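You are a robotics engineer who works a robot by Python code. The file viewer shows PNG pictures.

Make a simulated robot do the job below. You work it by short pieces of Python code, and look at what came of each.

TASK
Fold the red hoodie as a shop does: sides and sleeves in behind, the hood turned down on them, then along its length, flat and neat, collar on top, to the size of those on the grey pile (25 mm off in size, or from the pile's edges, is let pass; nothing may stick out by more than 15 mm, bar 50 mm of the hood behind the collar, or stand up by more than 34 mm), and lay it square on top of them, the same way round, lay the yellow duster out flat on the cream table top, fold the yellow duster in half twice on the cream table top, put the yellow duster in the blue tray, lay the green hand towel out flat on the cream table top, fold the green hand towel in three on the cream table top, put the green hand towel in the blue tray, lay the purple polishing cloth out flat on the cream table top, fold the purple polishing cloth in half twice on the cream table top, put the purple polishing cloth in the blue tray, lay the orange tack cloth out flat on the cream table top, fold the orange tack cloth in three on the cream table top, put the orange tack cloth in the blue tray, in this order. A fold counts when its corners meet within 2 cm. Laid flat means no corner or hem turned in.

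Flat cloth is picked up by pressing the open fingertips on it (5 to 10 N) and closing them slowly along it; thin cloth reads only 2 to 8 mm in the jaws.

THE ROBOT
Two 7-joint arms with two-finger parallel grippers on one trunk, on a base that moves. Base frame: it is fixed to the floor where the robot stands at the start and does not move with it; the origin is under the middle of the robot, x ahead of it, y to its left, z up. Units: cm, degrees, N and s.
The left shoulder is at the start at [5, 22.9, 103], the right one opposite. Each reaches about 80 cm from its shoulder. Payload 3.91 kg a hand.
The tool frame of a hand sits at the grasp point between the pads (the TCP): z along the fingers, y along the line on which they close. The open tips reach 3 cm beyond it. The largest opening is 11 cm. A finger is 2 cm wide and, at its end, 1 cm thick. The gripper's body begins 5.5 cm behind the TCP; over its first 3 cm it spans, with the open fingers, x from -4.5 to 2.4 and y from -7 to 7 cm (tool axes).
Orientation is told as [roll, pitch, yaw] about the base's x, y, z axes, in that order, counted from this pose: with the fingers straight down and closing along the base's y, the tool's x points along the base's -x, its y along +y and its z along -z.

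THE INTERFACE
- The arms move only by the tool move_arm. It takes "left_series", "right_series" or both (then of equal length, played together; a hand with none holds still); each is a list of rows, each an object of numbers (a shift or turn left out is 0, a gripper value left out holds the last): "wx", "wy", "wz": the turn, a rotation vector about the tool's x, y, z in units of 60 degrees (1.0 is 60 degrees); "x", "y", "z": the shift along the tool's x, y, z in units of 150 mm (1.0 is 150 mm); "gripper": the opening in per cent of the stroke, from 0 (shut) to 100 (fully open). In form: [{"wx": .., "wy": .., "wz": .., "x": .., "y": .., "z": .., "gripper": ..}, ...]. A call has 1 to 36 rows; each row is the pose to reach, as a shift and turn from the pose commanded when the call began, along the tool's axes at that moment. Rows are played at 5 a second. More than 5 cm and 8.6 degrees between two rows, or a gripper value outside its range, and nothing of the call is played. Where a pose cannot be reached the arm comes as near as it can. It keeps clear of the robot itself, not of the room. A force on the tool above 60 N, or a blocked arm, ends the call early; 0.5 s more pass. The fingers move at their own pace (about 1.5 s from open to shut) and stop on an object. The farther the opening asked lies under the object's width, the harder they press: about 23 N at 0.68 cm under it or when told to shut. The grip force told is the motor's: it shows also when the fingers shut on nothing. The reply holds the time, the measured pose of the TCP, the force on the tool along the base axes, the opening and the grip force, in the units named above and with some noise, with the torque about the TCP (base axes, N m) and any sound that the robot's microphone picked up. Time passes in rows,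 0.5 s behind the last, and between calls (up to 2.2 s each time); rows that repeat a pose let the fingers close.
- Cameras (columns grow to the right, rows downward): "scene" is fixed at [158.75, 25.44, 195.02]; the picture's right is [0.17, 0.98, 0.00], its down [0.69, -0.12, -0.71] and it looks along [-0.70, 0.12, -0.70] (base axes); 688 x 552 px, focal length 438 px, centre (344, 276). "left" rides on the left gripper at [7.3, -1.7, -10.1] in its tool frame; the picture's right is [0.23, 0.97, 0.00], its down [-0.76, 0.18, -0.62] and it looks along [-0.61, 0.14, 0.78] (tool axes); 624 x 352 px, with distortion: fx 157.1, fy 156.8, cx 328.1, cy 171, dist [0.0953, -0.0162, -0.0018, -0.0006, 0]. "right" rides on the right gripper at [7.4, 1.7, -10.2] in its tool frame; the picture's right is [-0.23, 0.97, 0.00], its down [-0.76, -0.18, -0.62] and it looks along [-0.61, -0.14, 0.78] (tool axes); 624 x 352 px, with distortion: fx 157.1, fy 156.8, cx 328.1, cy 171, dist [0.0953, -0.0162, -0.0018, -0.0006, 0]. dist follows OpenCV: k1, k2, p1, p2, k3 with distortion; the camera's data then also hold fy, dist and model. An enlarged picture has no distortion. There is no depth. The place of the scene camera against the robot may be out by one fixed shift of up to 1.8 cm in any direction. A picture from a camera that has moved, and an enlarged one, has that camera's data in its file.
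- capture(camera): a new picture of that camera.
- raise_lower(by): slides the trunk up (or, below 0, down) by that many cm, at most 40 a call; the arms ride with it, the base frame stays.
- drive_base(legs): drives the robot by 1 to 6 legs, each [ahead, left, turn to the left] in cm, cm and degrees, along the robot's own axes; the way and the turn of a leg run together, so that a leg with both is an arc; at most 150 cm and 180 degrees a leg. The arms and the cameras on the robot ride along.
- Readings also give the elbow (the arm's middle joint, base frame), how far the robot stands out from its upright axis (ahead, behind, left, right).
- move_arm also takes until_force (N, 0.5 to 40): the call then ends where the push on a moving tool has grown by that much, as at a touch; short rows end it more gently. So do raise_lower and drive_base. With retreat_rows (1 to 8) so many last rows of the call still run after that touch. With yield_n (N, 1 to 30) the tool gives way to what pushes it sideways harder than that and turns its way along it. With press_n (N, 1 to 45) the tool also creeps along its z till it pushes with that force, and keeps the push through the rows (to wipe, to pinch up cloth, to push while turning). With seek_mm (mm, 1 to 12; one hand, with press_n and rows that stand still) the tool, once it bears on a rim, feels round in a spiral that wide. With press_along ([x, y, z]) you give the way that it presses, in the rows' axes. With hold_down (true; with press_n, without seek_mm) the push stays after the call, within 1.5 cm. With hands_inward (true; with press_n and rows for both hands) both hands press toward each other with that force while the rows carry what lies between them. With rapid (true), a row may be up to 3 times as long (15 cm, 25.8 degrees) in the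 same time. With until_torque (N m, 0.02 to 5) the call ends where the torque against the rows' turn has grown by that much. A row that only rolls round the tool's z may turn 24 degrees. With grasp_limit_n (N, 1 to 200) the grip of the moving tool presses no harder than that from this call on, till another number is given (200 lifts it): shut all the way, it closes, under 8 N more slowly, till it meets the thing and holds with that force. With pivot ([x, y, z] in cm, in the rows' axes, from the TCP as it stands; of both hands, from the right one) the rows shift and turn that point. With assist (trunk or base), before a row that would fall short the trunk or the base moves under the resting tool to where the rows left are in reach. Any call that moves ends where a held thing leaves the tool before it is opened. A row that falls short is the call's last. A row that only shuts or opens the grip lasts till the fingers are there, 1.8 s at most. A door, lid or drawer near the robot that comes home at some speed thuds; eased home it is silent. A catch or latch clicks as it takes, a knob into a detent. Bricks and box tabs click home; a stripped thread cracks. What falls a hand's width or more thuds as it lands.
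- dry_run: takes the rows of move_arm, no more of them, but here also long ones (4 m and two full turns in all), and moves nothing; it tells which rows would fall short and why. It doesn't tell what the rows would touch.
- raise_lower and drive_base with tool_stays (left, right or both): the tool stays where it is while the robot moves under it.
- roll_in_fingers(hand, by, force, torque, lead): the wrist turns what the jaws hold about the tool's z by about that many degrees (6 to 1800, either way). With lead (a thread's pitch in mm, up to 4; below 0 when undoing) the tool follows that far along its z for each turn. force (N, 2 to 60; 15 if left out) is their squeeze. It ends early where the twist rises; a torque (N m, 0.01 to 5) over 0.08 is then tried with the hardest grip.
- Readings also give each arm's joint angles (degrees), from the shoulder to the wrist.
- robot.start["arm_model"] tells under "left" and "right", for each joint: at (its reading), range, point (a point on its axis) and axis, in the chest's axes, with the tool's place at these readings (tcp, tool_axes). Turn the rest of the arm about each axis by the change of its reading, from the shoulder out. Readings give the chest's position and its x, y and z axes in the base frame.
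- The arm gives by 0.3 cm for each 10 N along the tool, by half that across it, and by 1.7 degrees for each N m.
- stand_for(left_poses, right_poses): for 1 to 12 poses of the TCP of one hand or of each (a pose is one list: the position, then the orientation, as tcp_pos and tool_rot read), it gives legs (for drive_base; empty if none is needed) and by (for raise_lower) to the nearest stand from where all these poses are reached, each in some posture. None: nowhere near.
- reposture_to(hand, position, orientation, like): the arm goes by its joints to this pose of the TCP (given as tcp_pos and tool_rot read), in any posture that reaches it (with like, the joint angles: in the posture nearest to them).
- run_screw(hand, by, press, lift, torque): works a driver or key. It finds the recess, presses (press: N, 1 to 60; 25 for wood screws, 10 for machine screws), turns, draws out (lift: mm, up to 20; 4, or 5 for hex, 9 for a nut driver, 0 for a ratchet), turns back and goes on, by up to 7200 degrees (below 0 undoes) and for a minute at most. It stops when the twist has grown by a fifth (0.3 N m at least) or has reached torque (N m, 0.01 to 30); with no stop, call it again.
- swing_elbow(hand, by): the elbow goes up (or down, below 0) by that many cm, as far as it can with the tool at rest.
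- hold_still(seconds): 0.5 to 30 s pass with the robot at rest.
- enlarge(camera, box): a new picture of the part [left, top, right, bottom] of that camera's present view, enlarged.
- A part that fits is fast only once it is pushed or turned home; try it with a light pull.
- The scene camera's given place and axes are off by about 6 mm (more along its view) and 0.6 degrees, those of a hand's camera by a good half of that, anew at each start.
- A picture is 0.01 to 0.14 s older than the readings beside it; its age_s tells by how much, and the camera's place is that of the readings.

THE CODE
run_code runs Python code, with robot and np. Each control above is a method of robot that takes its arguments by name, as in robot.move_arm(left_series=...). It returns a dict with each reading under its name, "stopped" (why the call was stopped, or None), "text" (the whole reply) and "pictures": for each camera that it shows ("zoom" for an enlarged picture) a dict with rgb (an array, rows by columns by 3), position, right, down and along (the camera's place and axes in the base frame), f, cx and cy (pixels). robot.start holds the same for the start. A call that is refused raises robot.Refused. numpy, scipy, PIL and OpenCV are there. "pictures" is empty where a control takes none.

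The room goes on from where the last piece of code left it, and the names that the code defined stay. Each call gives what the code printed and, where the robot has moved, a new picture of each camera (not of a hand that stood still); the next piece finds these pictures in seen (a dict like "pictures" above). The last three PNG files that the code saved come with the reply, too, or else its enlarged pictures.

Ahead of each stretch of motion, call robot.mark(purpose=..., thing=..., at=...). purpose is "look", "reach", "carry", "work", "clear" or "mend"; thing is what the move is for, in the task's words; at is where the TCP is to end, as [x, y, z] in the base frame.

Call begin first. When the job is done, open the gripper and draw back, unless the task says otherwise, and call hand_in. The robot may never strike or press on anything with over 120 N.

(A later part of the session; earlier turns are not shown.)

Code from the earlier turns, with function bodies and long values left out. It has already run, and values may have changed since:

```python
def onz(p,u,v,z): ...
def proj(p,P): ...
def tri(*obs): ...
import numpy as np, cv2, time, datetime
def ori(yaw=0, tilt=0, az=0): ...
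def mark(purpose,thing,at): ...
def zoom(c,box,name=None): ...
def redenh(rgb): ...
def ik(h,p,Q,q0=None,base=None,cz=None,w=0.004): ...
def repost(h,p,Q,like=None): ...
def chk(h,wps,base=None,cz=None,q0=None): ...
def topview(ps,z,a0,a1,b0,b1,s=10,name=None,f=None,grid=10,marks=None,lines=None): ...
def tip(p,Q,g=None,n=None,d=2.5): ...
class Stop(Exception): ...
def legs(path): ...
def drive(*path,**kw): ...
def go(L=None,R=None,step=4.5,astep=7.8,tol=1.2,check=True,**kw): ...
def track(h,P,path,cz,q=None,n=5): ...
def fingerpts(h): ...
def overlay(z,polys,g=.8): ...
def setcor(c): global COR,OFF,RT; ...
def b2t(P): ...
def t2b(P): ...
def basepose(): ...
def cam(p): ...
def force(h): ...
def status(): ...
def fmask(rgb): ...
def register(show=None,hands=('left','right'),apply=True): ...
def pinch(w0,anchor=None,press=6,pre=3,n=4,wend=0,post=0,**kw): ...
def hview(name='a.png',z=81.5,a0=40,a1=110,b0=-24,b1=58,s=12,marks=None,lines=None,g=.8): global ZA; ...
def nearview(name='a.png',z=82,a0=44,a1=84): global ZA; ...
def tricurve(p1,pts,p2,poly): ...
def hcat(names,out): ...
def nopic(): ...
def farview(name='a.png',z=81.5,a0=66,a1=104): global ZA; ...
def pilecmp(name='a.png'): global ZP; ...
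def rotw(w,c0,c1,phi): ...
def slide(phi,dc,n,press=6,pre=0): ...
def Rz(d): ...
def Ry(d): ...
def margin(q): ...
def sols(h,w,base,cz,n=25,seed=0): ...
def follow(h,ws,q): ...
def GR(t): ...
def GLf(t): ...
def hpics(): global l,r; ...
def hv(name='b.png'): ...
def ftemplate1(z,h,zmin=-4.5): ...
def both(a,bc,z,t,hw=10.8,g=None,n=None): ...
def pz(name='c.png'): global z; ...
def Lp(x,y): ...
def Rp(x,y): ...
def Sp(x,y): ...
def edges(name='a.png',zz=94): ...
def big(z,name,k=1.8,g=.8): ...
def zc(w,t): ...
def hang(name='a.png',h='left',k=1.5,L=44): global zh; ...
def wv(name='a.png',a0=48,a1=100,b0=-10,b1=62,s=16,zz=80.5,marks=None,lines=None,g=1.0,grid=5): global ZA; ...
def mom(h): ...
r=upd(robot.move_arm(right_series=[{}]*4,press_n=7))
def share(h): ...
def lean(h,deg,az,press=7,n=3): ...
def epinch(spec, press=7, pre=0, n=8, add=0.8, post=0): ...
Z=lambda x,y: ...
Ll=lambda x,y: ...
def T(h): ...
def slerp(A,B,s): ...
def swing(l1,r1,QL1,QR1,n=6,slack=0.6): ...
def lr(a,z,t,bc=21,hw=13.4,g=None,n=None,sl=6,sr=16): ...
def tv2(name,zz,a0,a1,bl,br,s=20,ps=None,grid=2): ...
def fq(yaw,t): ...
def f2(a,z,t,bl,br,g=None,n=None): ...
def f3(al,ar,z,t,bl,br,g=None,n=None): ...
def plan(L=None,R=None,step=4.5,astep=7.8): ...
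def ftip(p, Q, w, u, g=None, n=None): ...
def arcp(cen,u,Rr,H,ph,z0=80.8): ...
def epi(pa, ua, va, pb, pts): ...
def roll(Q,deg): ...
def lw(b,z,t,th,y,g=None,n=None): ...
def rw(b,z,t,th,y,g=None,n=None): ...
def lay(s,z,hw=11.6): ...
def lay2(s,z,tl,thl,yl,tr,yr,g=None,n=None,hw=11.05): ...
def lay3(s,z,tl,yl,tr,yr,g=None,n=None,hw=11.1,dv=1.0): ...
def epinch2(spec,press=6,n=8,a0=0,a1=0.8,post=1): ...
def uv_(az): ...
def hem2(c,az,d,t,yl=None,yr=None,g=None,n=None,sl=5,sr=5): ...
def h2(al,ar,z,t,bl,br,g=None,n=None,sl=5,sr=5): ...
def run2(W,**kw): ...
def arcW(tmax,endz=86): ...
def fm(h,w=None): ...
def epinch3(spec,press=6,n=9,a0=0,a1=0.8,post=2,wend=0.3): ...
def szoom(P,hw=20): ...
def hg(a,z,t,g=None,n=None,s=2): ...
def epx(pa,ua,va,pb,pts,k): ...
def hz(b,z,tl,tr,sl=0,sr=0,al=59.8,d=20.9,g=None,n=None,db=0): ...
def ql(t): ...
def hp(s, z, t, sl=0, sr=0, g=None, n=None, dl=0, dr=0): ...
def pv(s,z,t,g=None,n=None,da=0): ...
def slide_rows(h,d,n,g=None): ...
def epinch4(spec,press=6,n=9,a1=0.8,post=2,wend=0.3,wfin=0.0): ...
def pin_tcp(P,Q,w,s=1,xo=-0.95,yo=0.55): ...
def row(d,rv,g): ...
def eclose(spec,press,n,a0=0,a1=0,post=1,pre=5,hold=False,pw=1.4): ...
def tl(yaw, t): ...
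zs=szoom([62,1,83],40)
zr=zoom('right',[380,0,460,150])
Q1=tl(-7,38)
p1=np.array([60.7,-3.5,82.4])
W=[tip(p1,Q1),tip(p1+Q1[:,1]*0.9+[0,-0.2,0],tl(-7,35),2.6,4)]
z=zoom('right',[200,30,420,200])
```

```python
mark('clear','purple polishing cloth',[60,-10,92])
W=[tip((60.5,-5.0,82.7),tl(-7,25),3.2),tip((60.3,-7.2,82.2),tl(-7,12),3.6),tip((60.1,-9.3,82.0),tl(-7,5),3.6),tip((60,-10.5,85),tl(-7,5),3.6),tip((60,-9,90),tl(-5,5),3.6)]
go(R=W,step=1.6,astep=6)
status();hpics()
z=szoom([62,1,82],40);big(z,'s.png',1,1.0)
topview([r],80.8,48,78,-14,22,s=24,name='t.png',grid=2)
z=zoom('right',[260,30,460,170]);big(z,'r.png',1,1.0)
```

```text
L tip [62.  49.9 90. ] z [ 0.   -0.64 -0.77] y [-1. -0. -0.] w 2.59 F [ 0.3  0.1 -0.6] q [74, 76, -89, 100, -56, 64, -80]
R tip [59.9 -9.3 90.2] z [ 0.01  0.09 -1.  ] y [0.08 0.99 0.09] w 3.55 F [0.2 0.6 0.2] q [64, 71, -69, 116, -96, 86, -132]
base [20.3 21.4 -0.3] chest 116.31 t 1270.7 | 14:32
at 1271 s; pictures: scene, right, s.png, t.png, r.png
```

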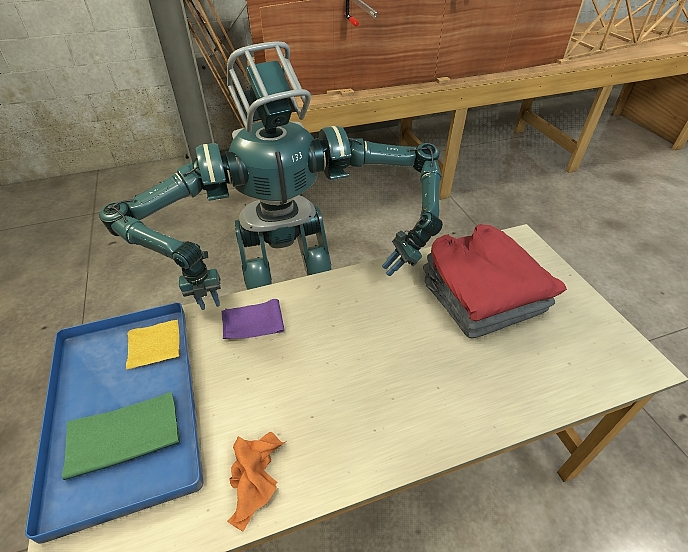

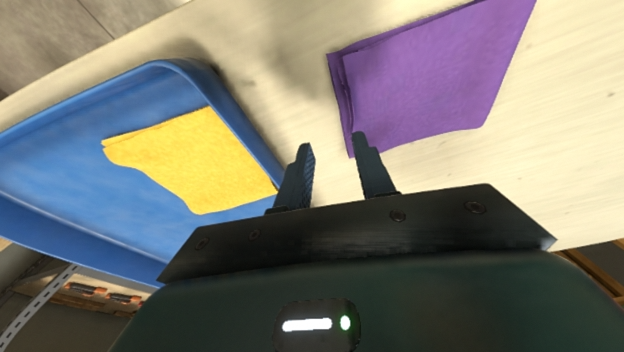

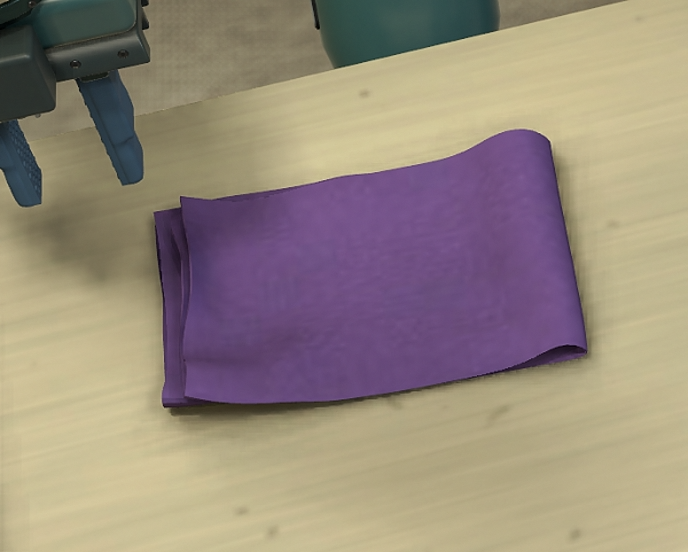

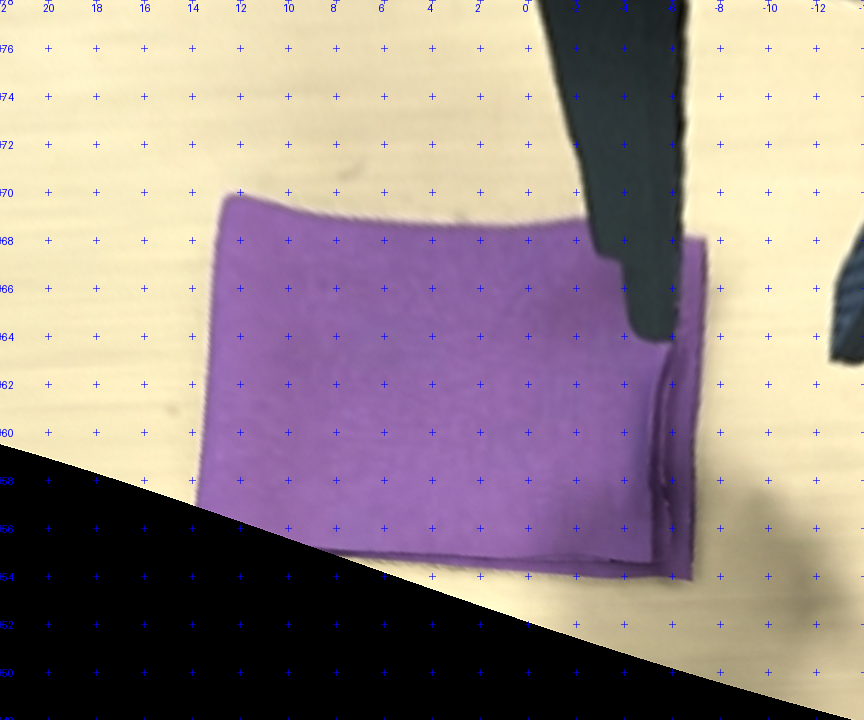

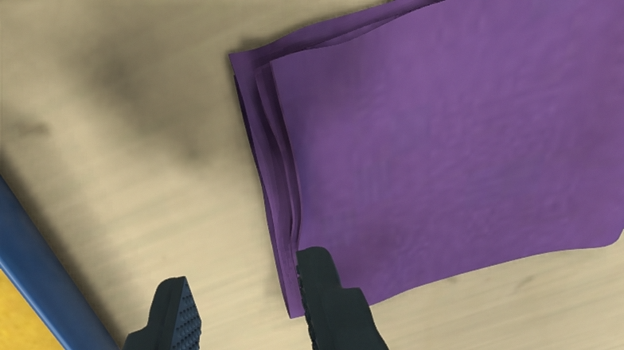

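```python
zs=szoom([55,-6,81],12);big(zs,'s.png',1,1.0)
zr=zoom('right',[318,40,368,80]);big(zr,'r.png',1,0.8)
zs2=szoom([67,-6,81],12);big(zs2,'s2.png',1,1.0)
```

```text
at 1271 s; pictures: s.png, r.png, s2.png
```

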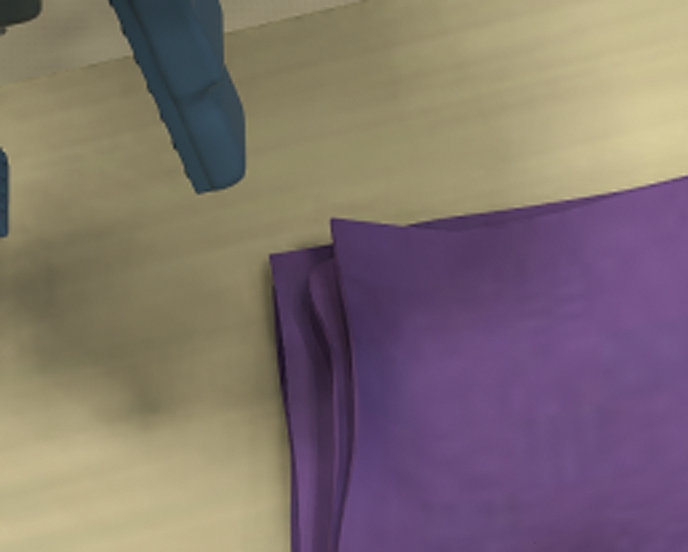

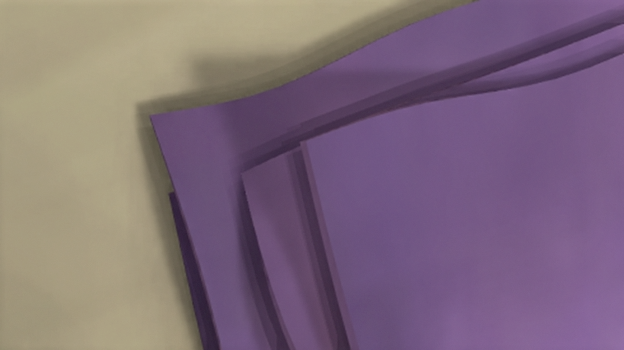

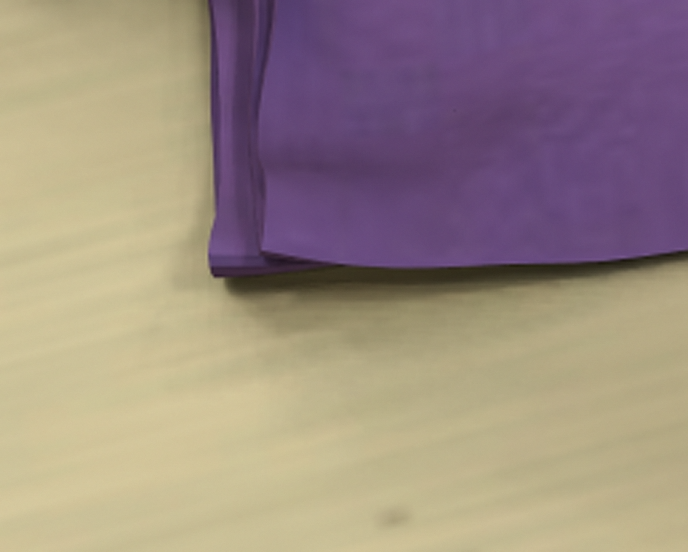

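```python
c1=tri((zs,272,286),(zr,170,193));c2=tri((zs,270,254),(zr,151,116));c3=tri((zs,310,270),(zr,243,173));c4=tri((zs,331,218),(zr,301,142))
for c_ in(c1,c2,c3,c4): print(c_[0].round(2),c_[1])
C=[c_[0] for c_ in(c1,c2,c3,c4)]
print(np.array([[np.linalg.norm(x-y) for x in C] for y in C]).round(2))
print(onz(zs2,210,268,80.9).round(1),onz(zs2,262,252,81.8).round(1))
```

```text
[54.63 -7.22 81.12] [0.37, 0.37]
[53.83 -7.17 81.25] [0.33, 0.33]
[54.69 -6.36 81.42] [0.38, 0.38]
[54.5  -5.73 82.63] [0.31, 0.31]
[[0.   0.81 0.91 2.13]
 [0.81 0.   1.19 2.1 ]
 [0.91 1.19 0.   1.38]
 [2.13 2.1  1.38 0.  ]]
[65.7 -8.8 80.9] [66.4 -7.6 81.8]
at 1271 s; pictures: none, as the robot has not moved
```

```python
r0=zoom('right',[310,40,400,165])
mark('mend','purple polishing cloth',[58.5,-10.5,86.5])
W=[tip((59,-9,85),ori(-20,40,70),2.6)]
print(chk('right',W+[tip((59,-5.3,82.2),ori(-20,42,70))]))
go(R=W)
status();hpics()
zr=zoom('right',[230,40,400,200]);big(zr,'r.png',2,0.9)
big(r0,'r0.png',2,0.9)
```

```text
r [ 58. -11.  87.] [  49   85  -75  110  -62   43 -158] err 0.0 elbow [ 29. -32. 114.]
r [58. -7. 84.] [  47   80  -78  110  -66   36 -156] err 0.0 elbow [ 31. -32. 112.]
[  46.75278903   80.47931717  -77.74276635  110.35777208  -65.58954103
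   36.47069811 -155.81296837]
L tip [62.  49.9 90. ] z [ 0.   -0.64 -0.77] y [-1. -0. -0.] w 2.59 F [-0.  -0.1 -0.7] q [74, 76, -89, 100, -56, 64, -80]
R tip [59.2 -8.8 84.9] z [ 0.22  0.61 -0.76] y [0.26 0.72 0.65] w 2.55 F [-1.2  0.   0.8] q [44, 85, -71, 110, -62, 43, -158]
base [20.3 21.4 -0.3] chest 116.31 t 1272.2 | 14:34
at 1272 s; pictures: scene, right, r.png, r0.png
```

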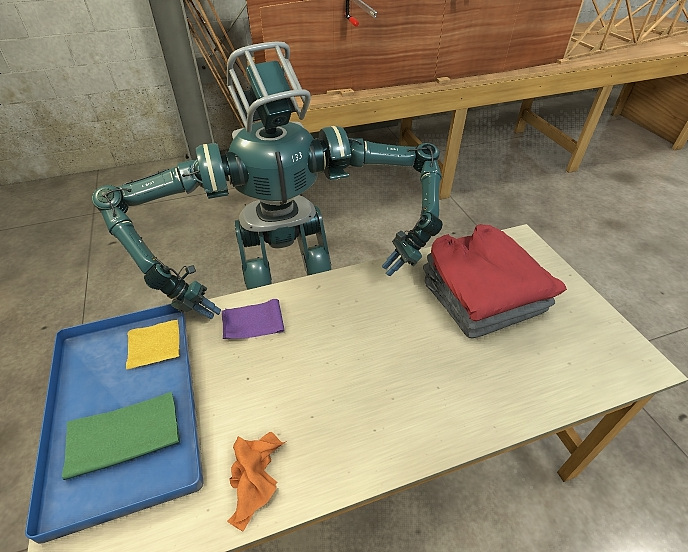

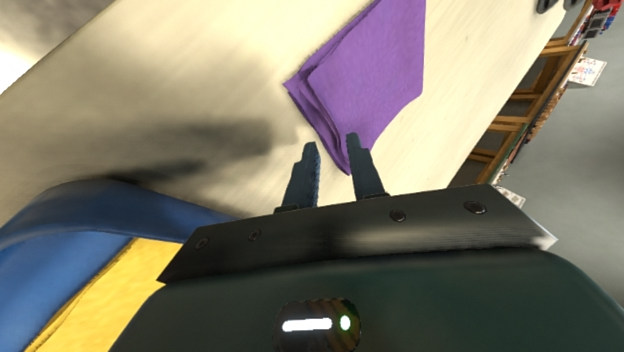

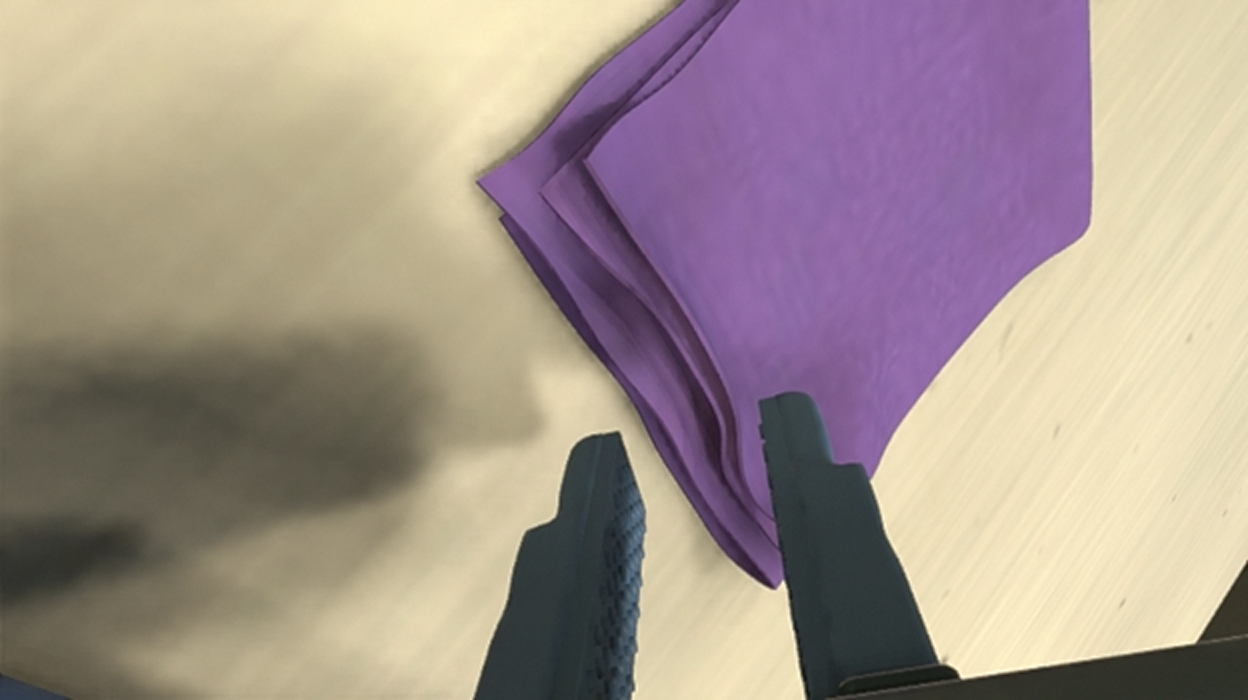

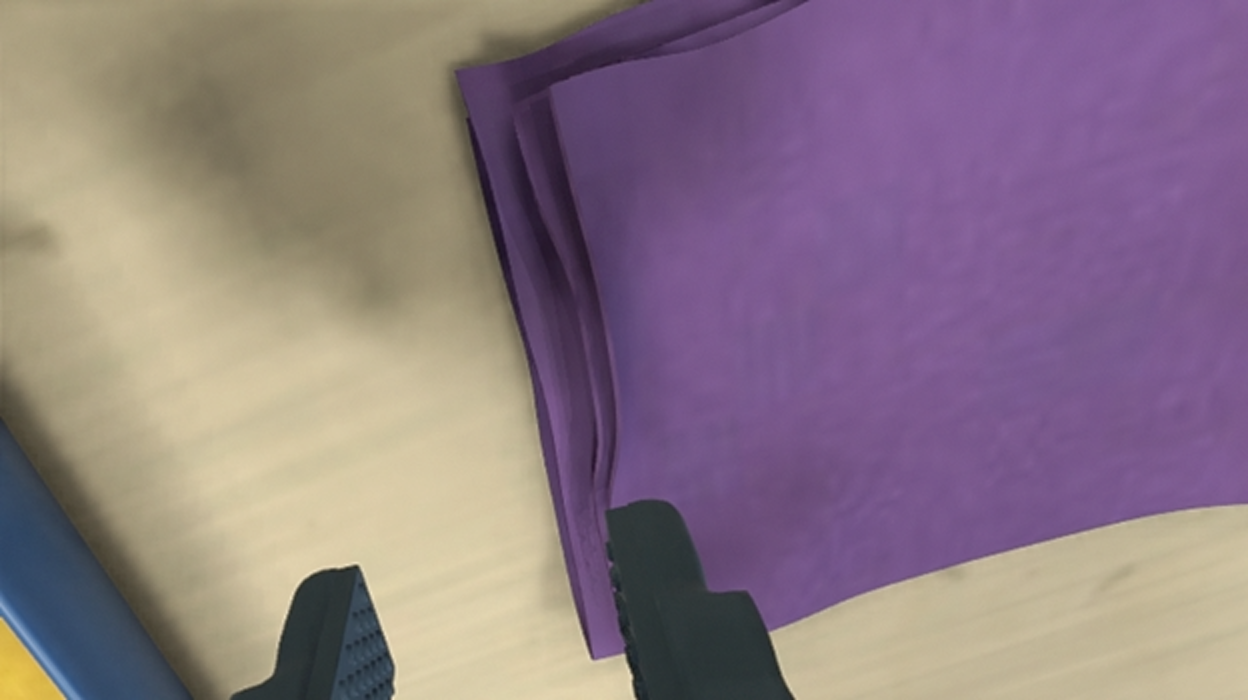

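```python
def curve3(p1,c1,p2,c2,n=12):
    c1=np.array(c1,float);c2=np.array(c2,float)
    def dens(c,m):
        s=np.r_[0,np.cumsum(np.linalg.norm(np.diff(c,axis=0),axis=1))];t=np.linspace(0,s[-1],m)
        return np.c_[np.interp(t,s,c[:,0]),np.interp(t,s,c[:,1])]
    A=dens(c1,n);B=dens(c2,200);out=[]
    for x in A:
        best=min((tri((p1,*x),(p2,*y)) for y in B),key=lambda t:t[1][0] if False else np.linalg.norm(proj(p1,t[0])-x))
        out.append(np.r_[best[0],best[1][0]])
    return np.array(out)
for nm,a_,b_ in (('L1',(501,217),(468,119)),('L2',(478,182),(456,71)),('L3',(541,193),(514,116)),('L4',(586,159),(551,85))):
    t_=tri((zr,a_[0]/2,a_[1]/2),(r0,b_[0]/2,b_[1]/2));print(nm,t_[0].round(2),t_[1])
L3=curve3(r0,np.array([(514,116),(525,180),(555,250),(578,310),(592,380),(597,440),(592,500)])/2,zr,np.array([(541,193),(580,248),(625,285),(665,335),(700,385),(722,430),(722,470),(745,512),(775,545)])/2,9)
L4=curve3(r0,np.array([(551,85),(568,170),(590,260),(608,340),(619,420),(612,490)])/2,zr,np.array([(586,159),(630,235),(680,305),(715,360),(735,420),(738,470),(760,505)])/2,9)
L2=curve3(r0,np.array([(456,71),(485,170),(515,280),(540,380),(565,480),(585,590),(592,658)])/2,zr,np.array([(478,182),(530,240),(575,310),(620,380),(665,440),(710,510),(750,550),(778,585)])/2,9)
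for x in(L2,L3,L4): print(x.round(2))
```

```text
L1 [54.7  -6.81 80.5 ] [0.03, 0.03]
L2 [53.88 -6.81 80.65] [0.05, 0.05]
L3 [54.87 -5.92 80.8 ] [0.01, 0.01]
L4 [54.54 -5.3  82.15] [0.05, 0.05]
[[ 5.388e+01 -6.810e+00  8.065e+01  5.000e-02]
 [ 5.509e+01 -6.770e+00  8.084e+01  1.000e-02]
 [ 5.650e+01 -6.730e+00  8.063e+01  0.000e+00]
 [ 5.808e+01 -6.700e+00  8.033e+01  0.000e+00]
 [ 5.982e+01 -6.730e+00  8.017e+01  1.000e-02]
 [ 6.165e+01 -6.750e+00  8.021e+01  1.000e-02]
 [ 6.370e+01 -6.840e+00  8.021e+01  1.000e-02]
 [ 6.560e+01 -7.040e+00  8.084e+01  0.000e+00]
 [ 6.693e+01 -7.440e+00  8.241e+01  1.000e-02]]
[[ 5.488e+01 -5.930e+00  8.086e+01  1.000e-02]
 [ 5.570e+01 -6.020e+00  8.112e+01  1.000e-02]
 [ 5.657e+01 -5.950e+00  8.132e+01  0.000e+00]
 [ 5.746e+01 -5.810e+00  8.160e+01  0.000e+00]
 [ 5.849e+01 -5.660e+00  8.152e+01  1.000e-02]
 [ 5.949e+01 -5.670e+00  8.166e+01  1.000e-02]
 [ 6.048e+01 -5.790e+00  8.196e+01  1.000e-02]
 [ 6.153e+01 -6.030e+00  8.218e+01  0.000e+00]
 [ 6.296e+01 -6.350e+00  8.164e+01  0.000e+00]]
[[ 5.454e+01 -5.300e+00  8.215e+01  5.000e-02]
 [ 5.533e+01 -5.260e+00  8.200e+01  0.000e+00]
 [ 5.622e+01 -5.260e+00  8.196e+01  0.000e+00]
 [ 5.715e+01 -5.250e+00  8.205e+01  0.000e+00]
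 [ 5.810e+01 -5.260e+00  8.223e+01  0.000e+00]
 [ 5.912e+01 -5.260e+00  8.231e+01  1.000e-02]
 [ 6.020e+01 -5.350e+00  8.239e+01  1.000e-02]
 [ 6.141e+01 -5.520e+00  8.224e+01  1.000e-02]
 [ 6.272e+01 -5.860e+00  8.194e+01  0.000e+00]]
at 1272 s; pictures: none, as the robot has not moved
```

```python
Q1=ori(-13,42,77)
def wedge(E,Q,w,n=None): return tip(np.array(E,float)+Q[:,1]*w/2-0.5*Q[:,2],Q,w,n)
mark('mend','purple polishing cloth',[60.3,-5,84])
W=[wedge((60.0,-7.2,81.5),Q1,2.6),wedge((60.4,-4.4,81.35),Q1,2.6,3)]
go(R=W,step=1.5)
status();hpics()
zr=zoom('right',[230,40,400,200]);big(zr,'r.png',2,0.9)
z=szoom([61,-5,82],25);big(z,'s.png',1,1.0)
```

```text
L tip [62.  49.9 90. ] z [ 0.   -0.64 -0.77] y [-1. -0. -0.] w 2.59 F [-0.5 -0.8 -0.9] q [74, 76, -89, 100, -56, 64, -80]
R tip [60.6 -3.9 82.6] z [ 0.15  0.65 -0.75] y [0.17 0.73 0.67] w 2.55 F [ 0.  -0.6  0.5] q [45, 76, -71, 106, -66, 45, -159]
base [20.3 21.4 -0.3] chest 116.31 t 1273.8 | 14:34
at 1274 s; pictures: scene, right, r.png, s.png
```

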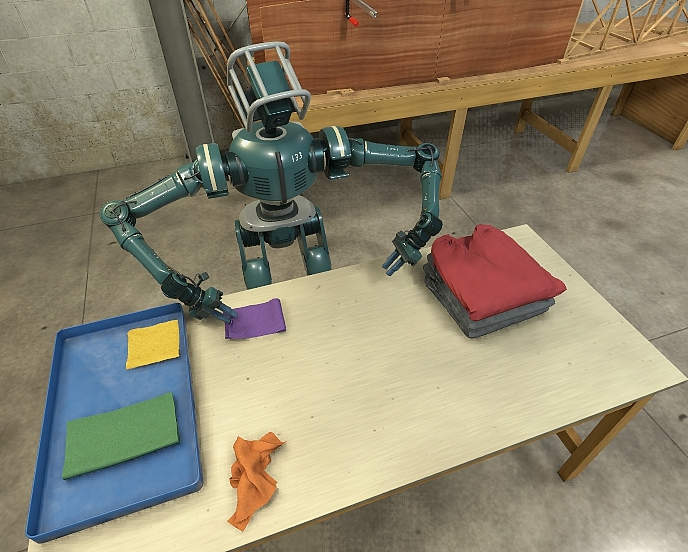

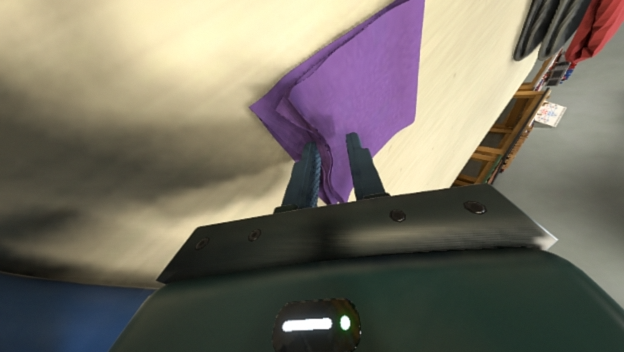

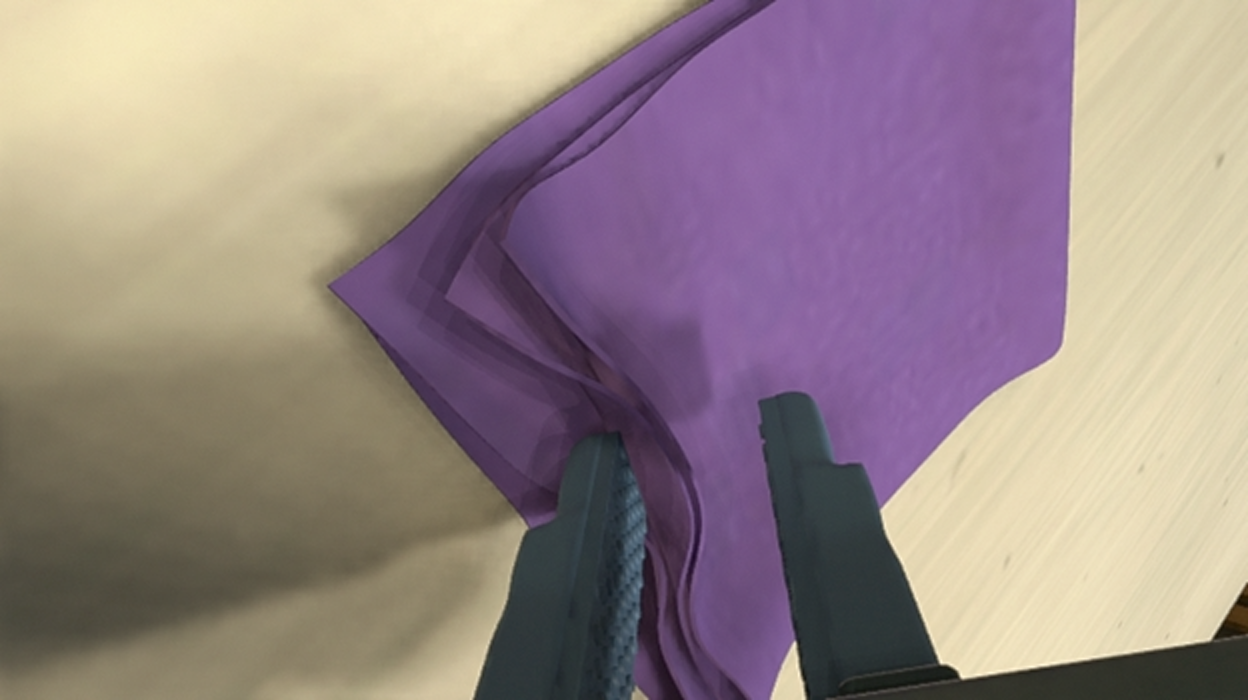

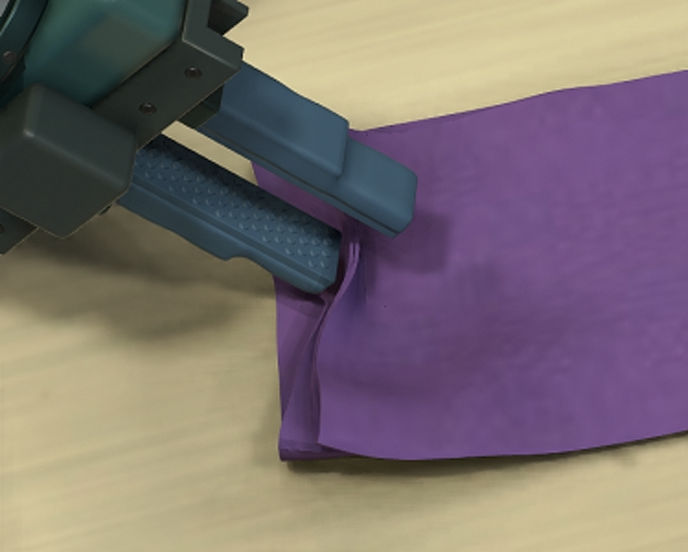

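```python
print('L2 corner',onz(zr,329/2,286/2,80.65).round(2),'L3',onz(zr,446/2,297/2,80.8).round(2))
W=[wedge((60.4,-4.4,81.2),ori(-10,26,80),2.6),wedge((60.4,-4.4,81.05),ori(-8,12,82),2.6)]
go(R=W,step=1.5,astep=6)
status();hpics()
zr=zoom('right',[230,40,400,200]);big(zr,'r.png',2,0.9)
z=szoom([61,-5,82],25);big(z,'s.png',1,1.0)
```

```text
L2 corner [54.38 -6.71 80.65] L3 [55.55 -5.3  80.8 ]
L tip [62.  49.9 90. ] z [ 0.   -0.64 -0.77] y [-1. -0. -0.] w 2.59 F [-0.6  0.4 -0.1] q [74, 76, -89, 100, -56, 64, -80]
R tip [60.5 -3.2 81.9] z [ 0.03  0.2  -0.98] y [0.14 0.97 0.21] w 2.55 F [-0.3  0.3 -0.5] q [62, 64, -82, 112, -101, 69, -125]
base [20.3 21.4 -0.3] chest 116.1 t 1275.4 | 14:35
at 1275 s; pictures: scene, right, r.png, s.png
```

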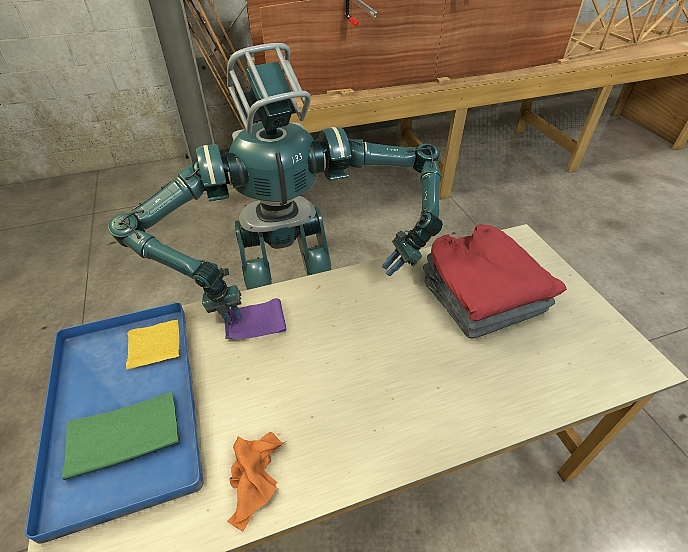

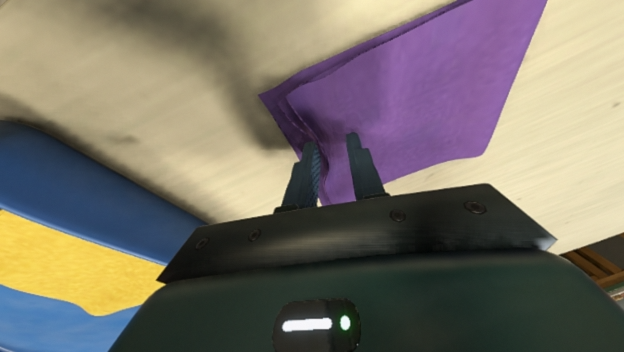

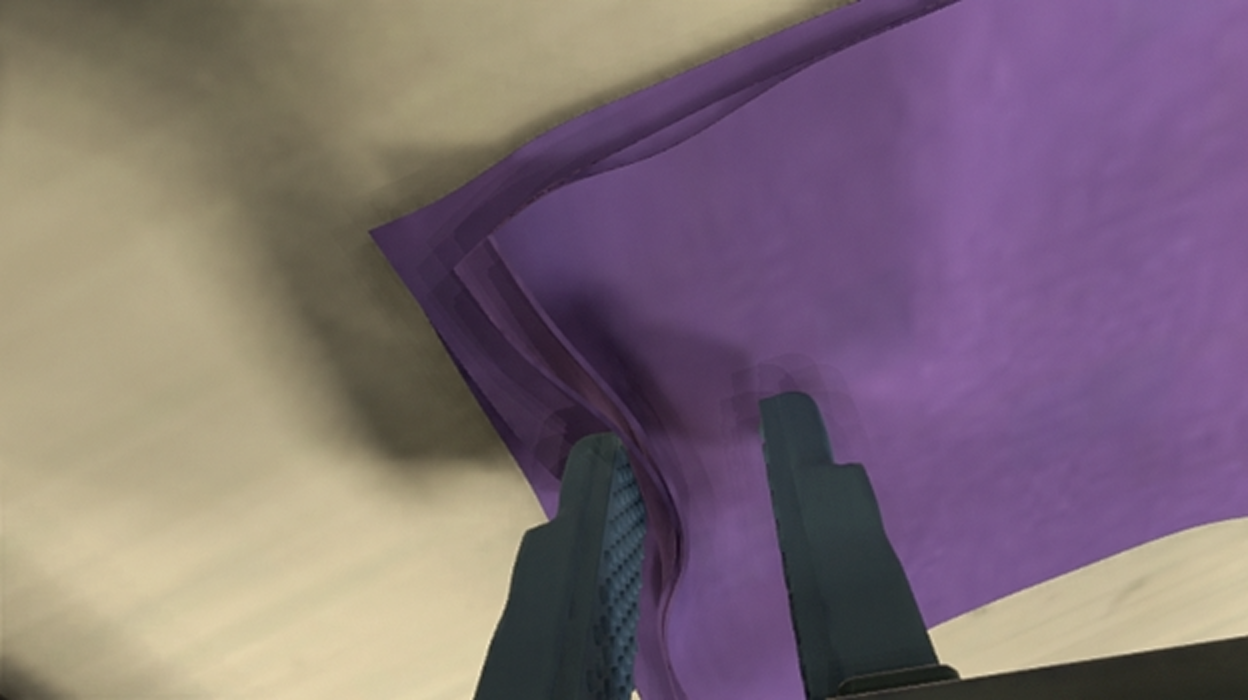

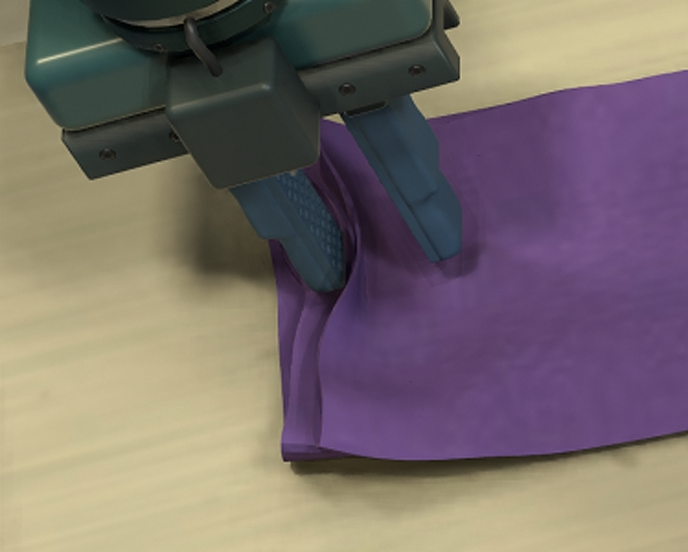

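```python
Q1=ori(-8,7,82)
W=[wedge((60.4,-4.4,80.98),Q1,w_,1) for w_ in (2.2,1.8,1.4,1.0,0.6,0.3)]
W+=[(W[-1][0],Q1,0,4)]
go(R=W,step=1.5,astep=6)
status();hpics()
zr=zoom('right',[230,40,400,200]);big(zr,'r.png',2,0.9)
z=szoom([61,0,82],40);big(z,'s.png',1,1.0)
```

```text
L tip [62.  49.9 90. ] z [ 0.   -0.64 -0.77] y [-1. -0. -0.] w 2.59 F [-0.4  0.6  0.5] q [74, 76, -89, 100, -56, 64, -80]
R tip [60.3 -4.3 81.5] z [ 0.02  0.12 -0.99] y [0.14 0.98 0.12] w 0.27 F [-0.6  0.3 -0.1] q [63, 63, -83, 112, -104, 73, -123]
base [20.3 21.4 -0.3] chest 116.1 t 1277.6 | 14:35
at 1278 s; pictures: scene, right, r.png, s.png
```

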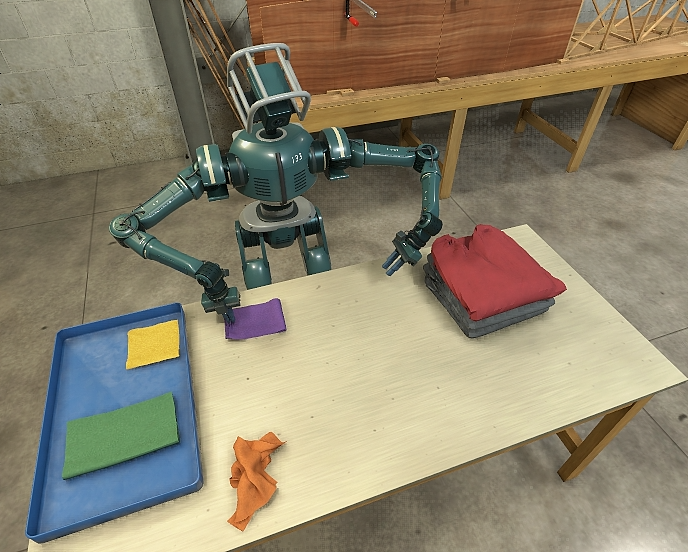

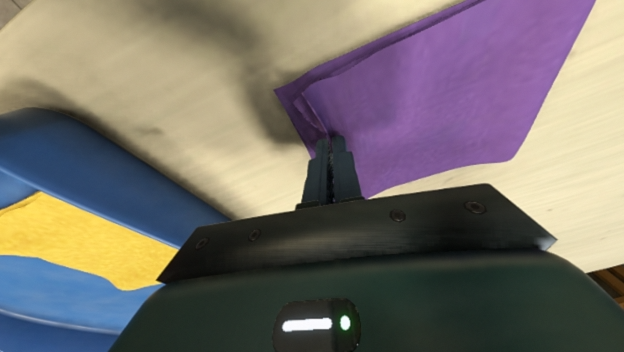

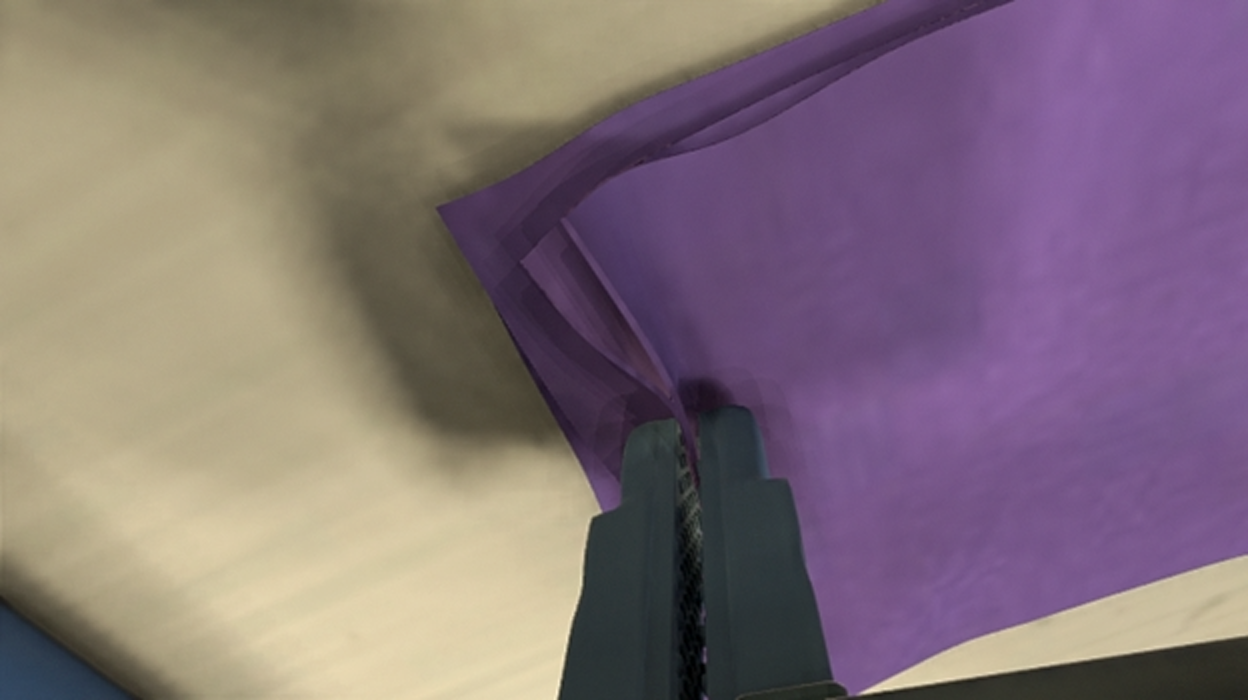

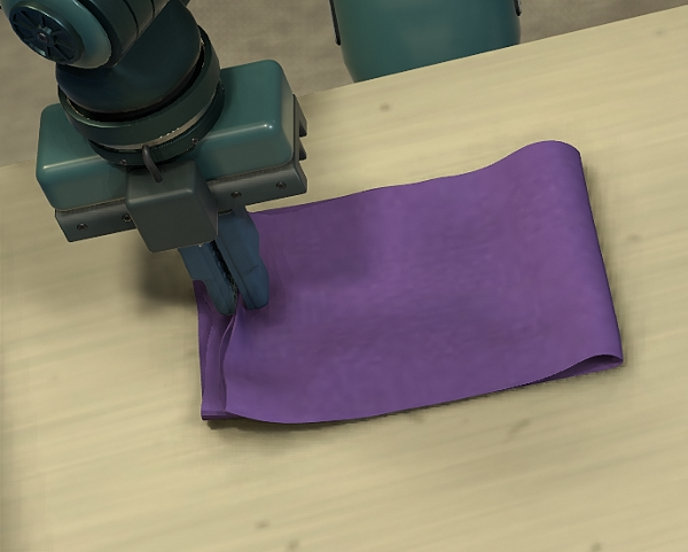

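```python
W=[wedge((60.2,-4.2,83.0),ori(-8,18,82),0.3),wedge((60.0,-5.1,84.2),ori(-8,30,82),0.3),wedge((59.9,-5.9,81.6),ori(-8,38,82),0.3)]
W=[(w[0],w[1],None,None) for w in W]
go(R=W,step=1.2,astep=6)
status();hpics()
zr=zoom('right',[230,40,400,200]);big(zr,'r.png',2,0.9)
z=szoom([61,0,82],40);big(z,'s.png',1,1.0)
topview([r],80.7,48,78,-14,22,s=24,name='t.png',grid=2)
```

```text
L tip [62.  49.9 90. ] z [ 0.   -0.64 -0.77] y [-1. -0. -0.] w 2.59 F [-0.   0.7  0.5] q [74, 76, -89, 100, -56, 64, -80]
R tip [59.9 -6.1 81.8] z [ 0.09  0.61 -0.79] y [0.11 0.78 0.61] w 0.27 F [-0.3  0.5 -0.1] q [51, 76, -76, 104, -66, 50, -163]
base [20.3 21.4 -0.3] chest 116.1 t 1279.5 | 14:36
at 1279 s; pictures: scene, right, r.png, s.png, t.png
```

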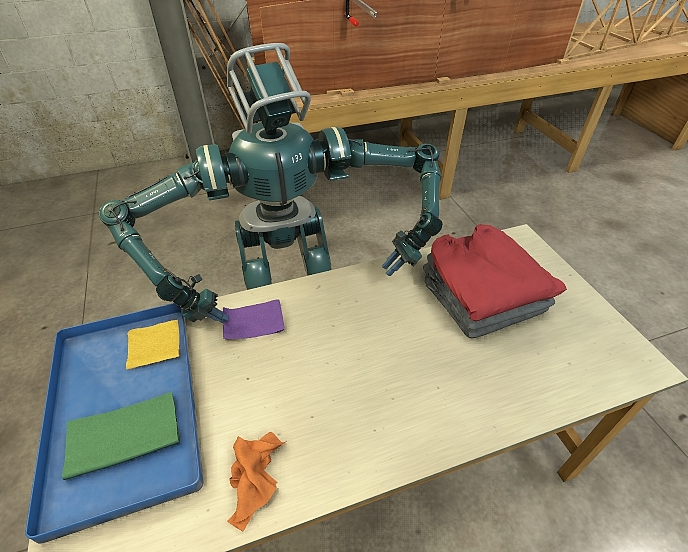

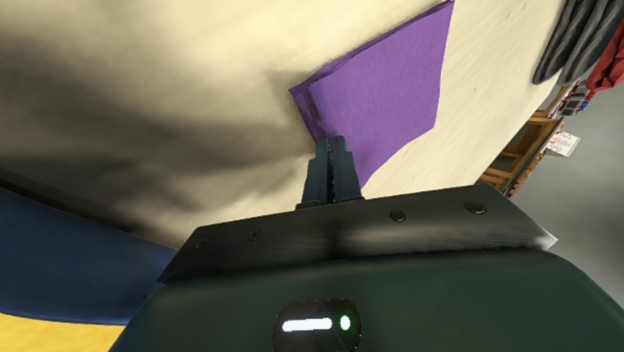

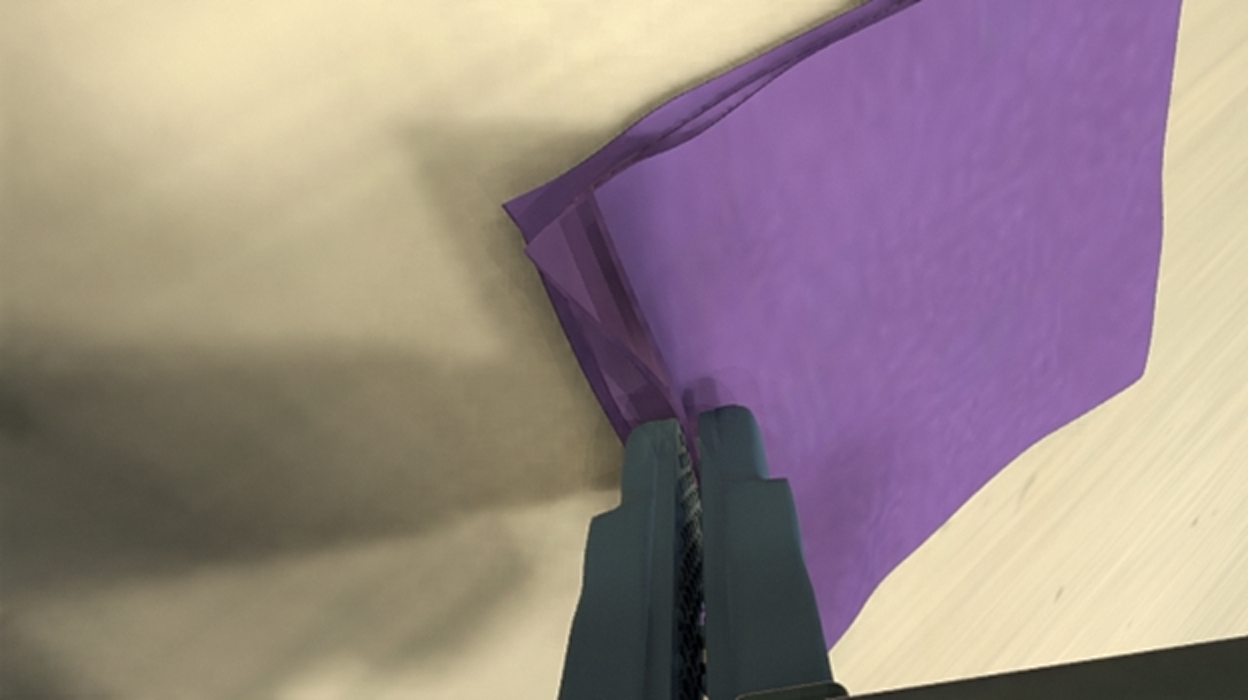

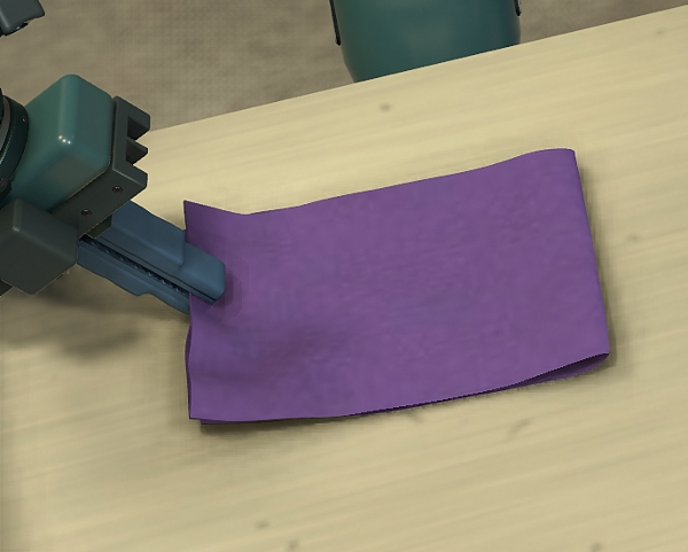

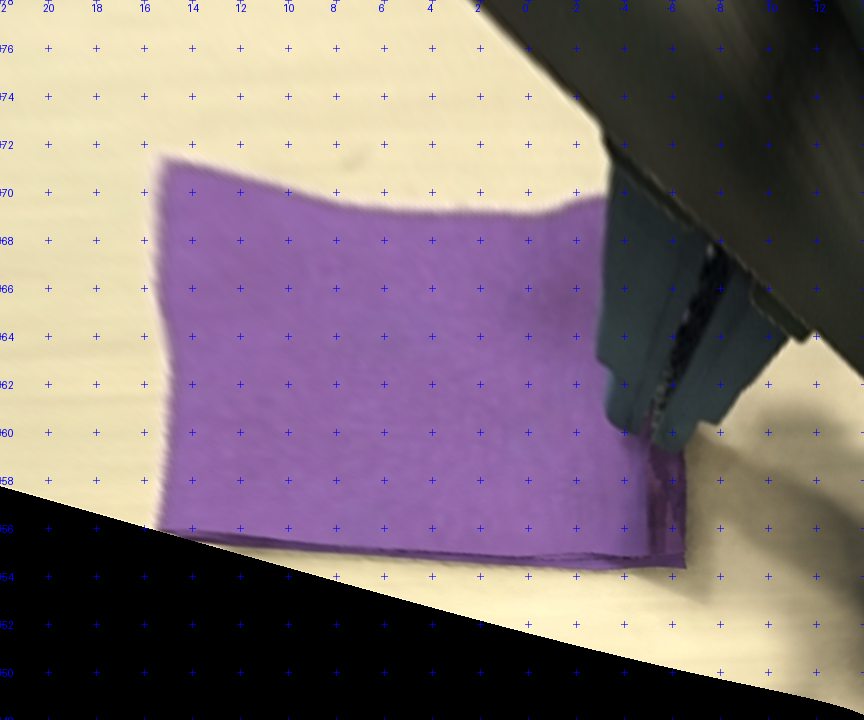

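```python
mark('clear','purple polishing cloth',[59,-9.5,90])
W=[wedge((59.9,-6.0,81.55),ori(-8,34,82),1.6,3),wedge((59.6,-7.6,81.1),ori(-8,16,82),2.0),wedge((59.3,-9.0,80.9),ori(-8,5,82),2.0),wedge((59.2,-9.8,81.0),ori(-8,3,82),2.0),wedge((59.2,-10.3,84),ori(-8,3,82),2.0),tip((59,-9.3,88),ori(-8,8,82),2.0)]
go(R=W,step=1.5,astep=6)
status();hpics()
zr=zoom('right',[290,20,420,170]);big(zr,'r.png',2,0.9)
z=szoom([61,0,82],40);big(z,'s.png',1,1.0)
```

```text
L tip [62.  49.9 90. ] z [ 0.   -0.64 -0.77] y [-1. -0. -0.] w 2.59 F [-0.   0.5 -1.4] q [74, 76, -89, 100, -56, 64, -80]
R tip [59.  -9.3 88.3] z [ 0.02  0.14 -0.99] y [0.14 0.98 0.14] w 2.02 F [-0.7  0.1  0.5] q [66, 74, -76, 117, -94, 78, -131]
base [20.3 21.4 -0.3] chest 116.5 t 1283.0 | 14:36
at 1283 s; pictures: scene, right, r.png, s.png
```

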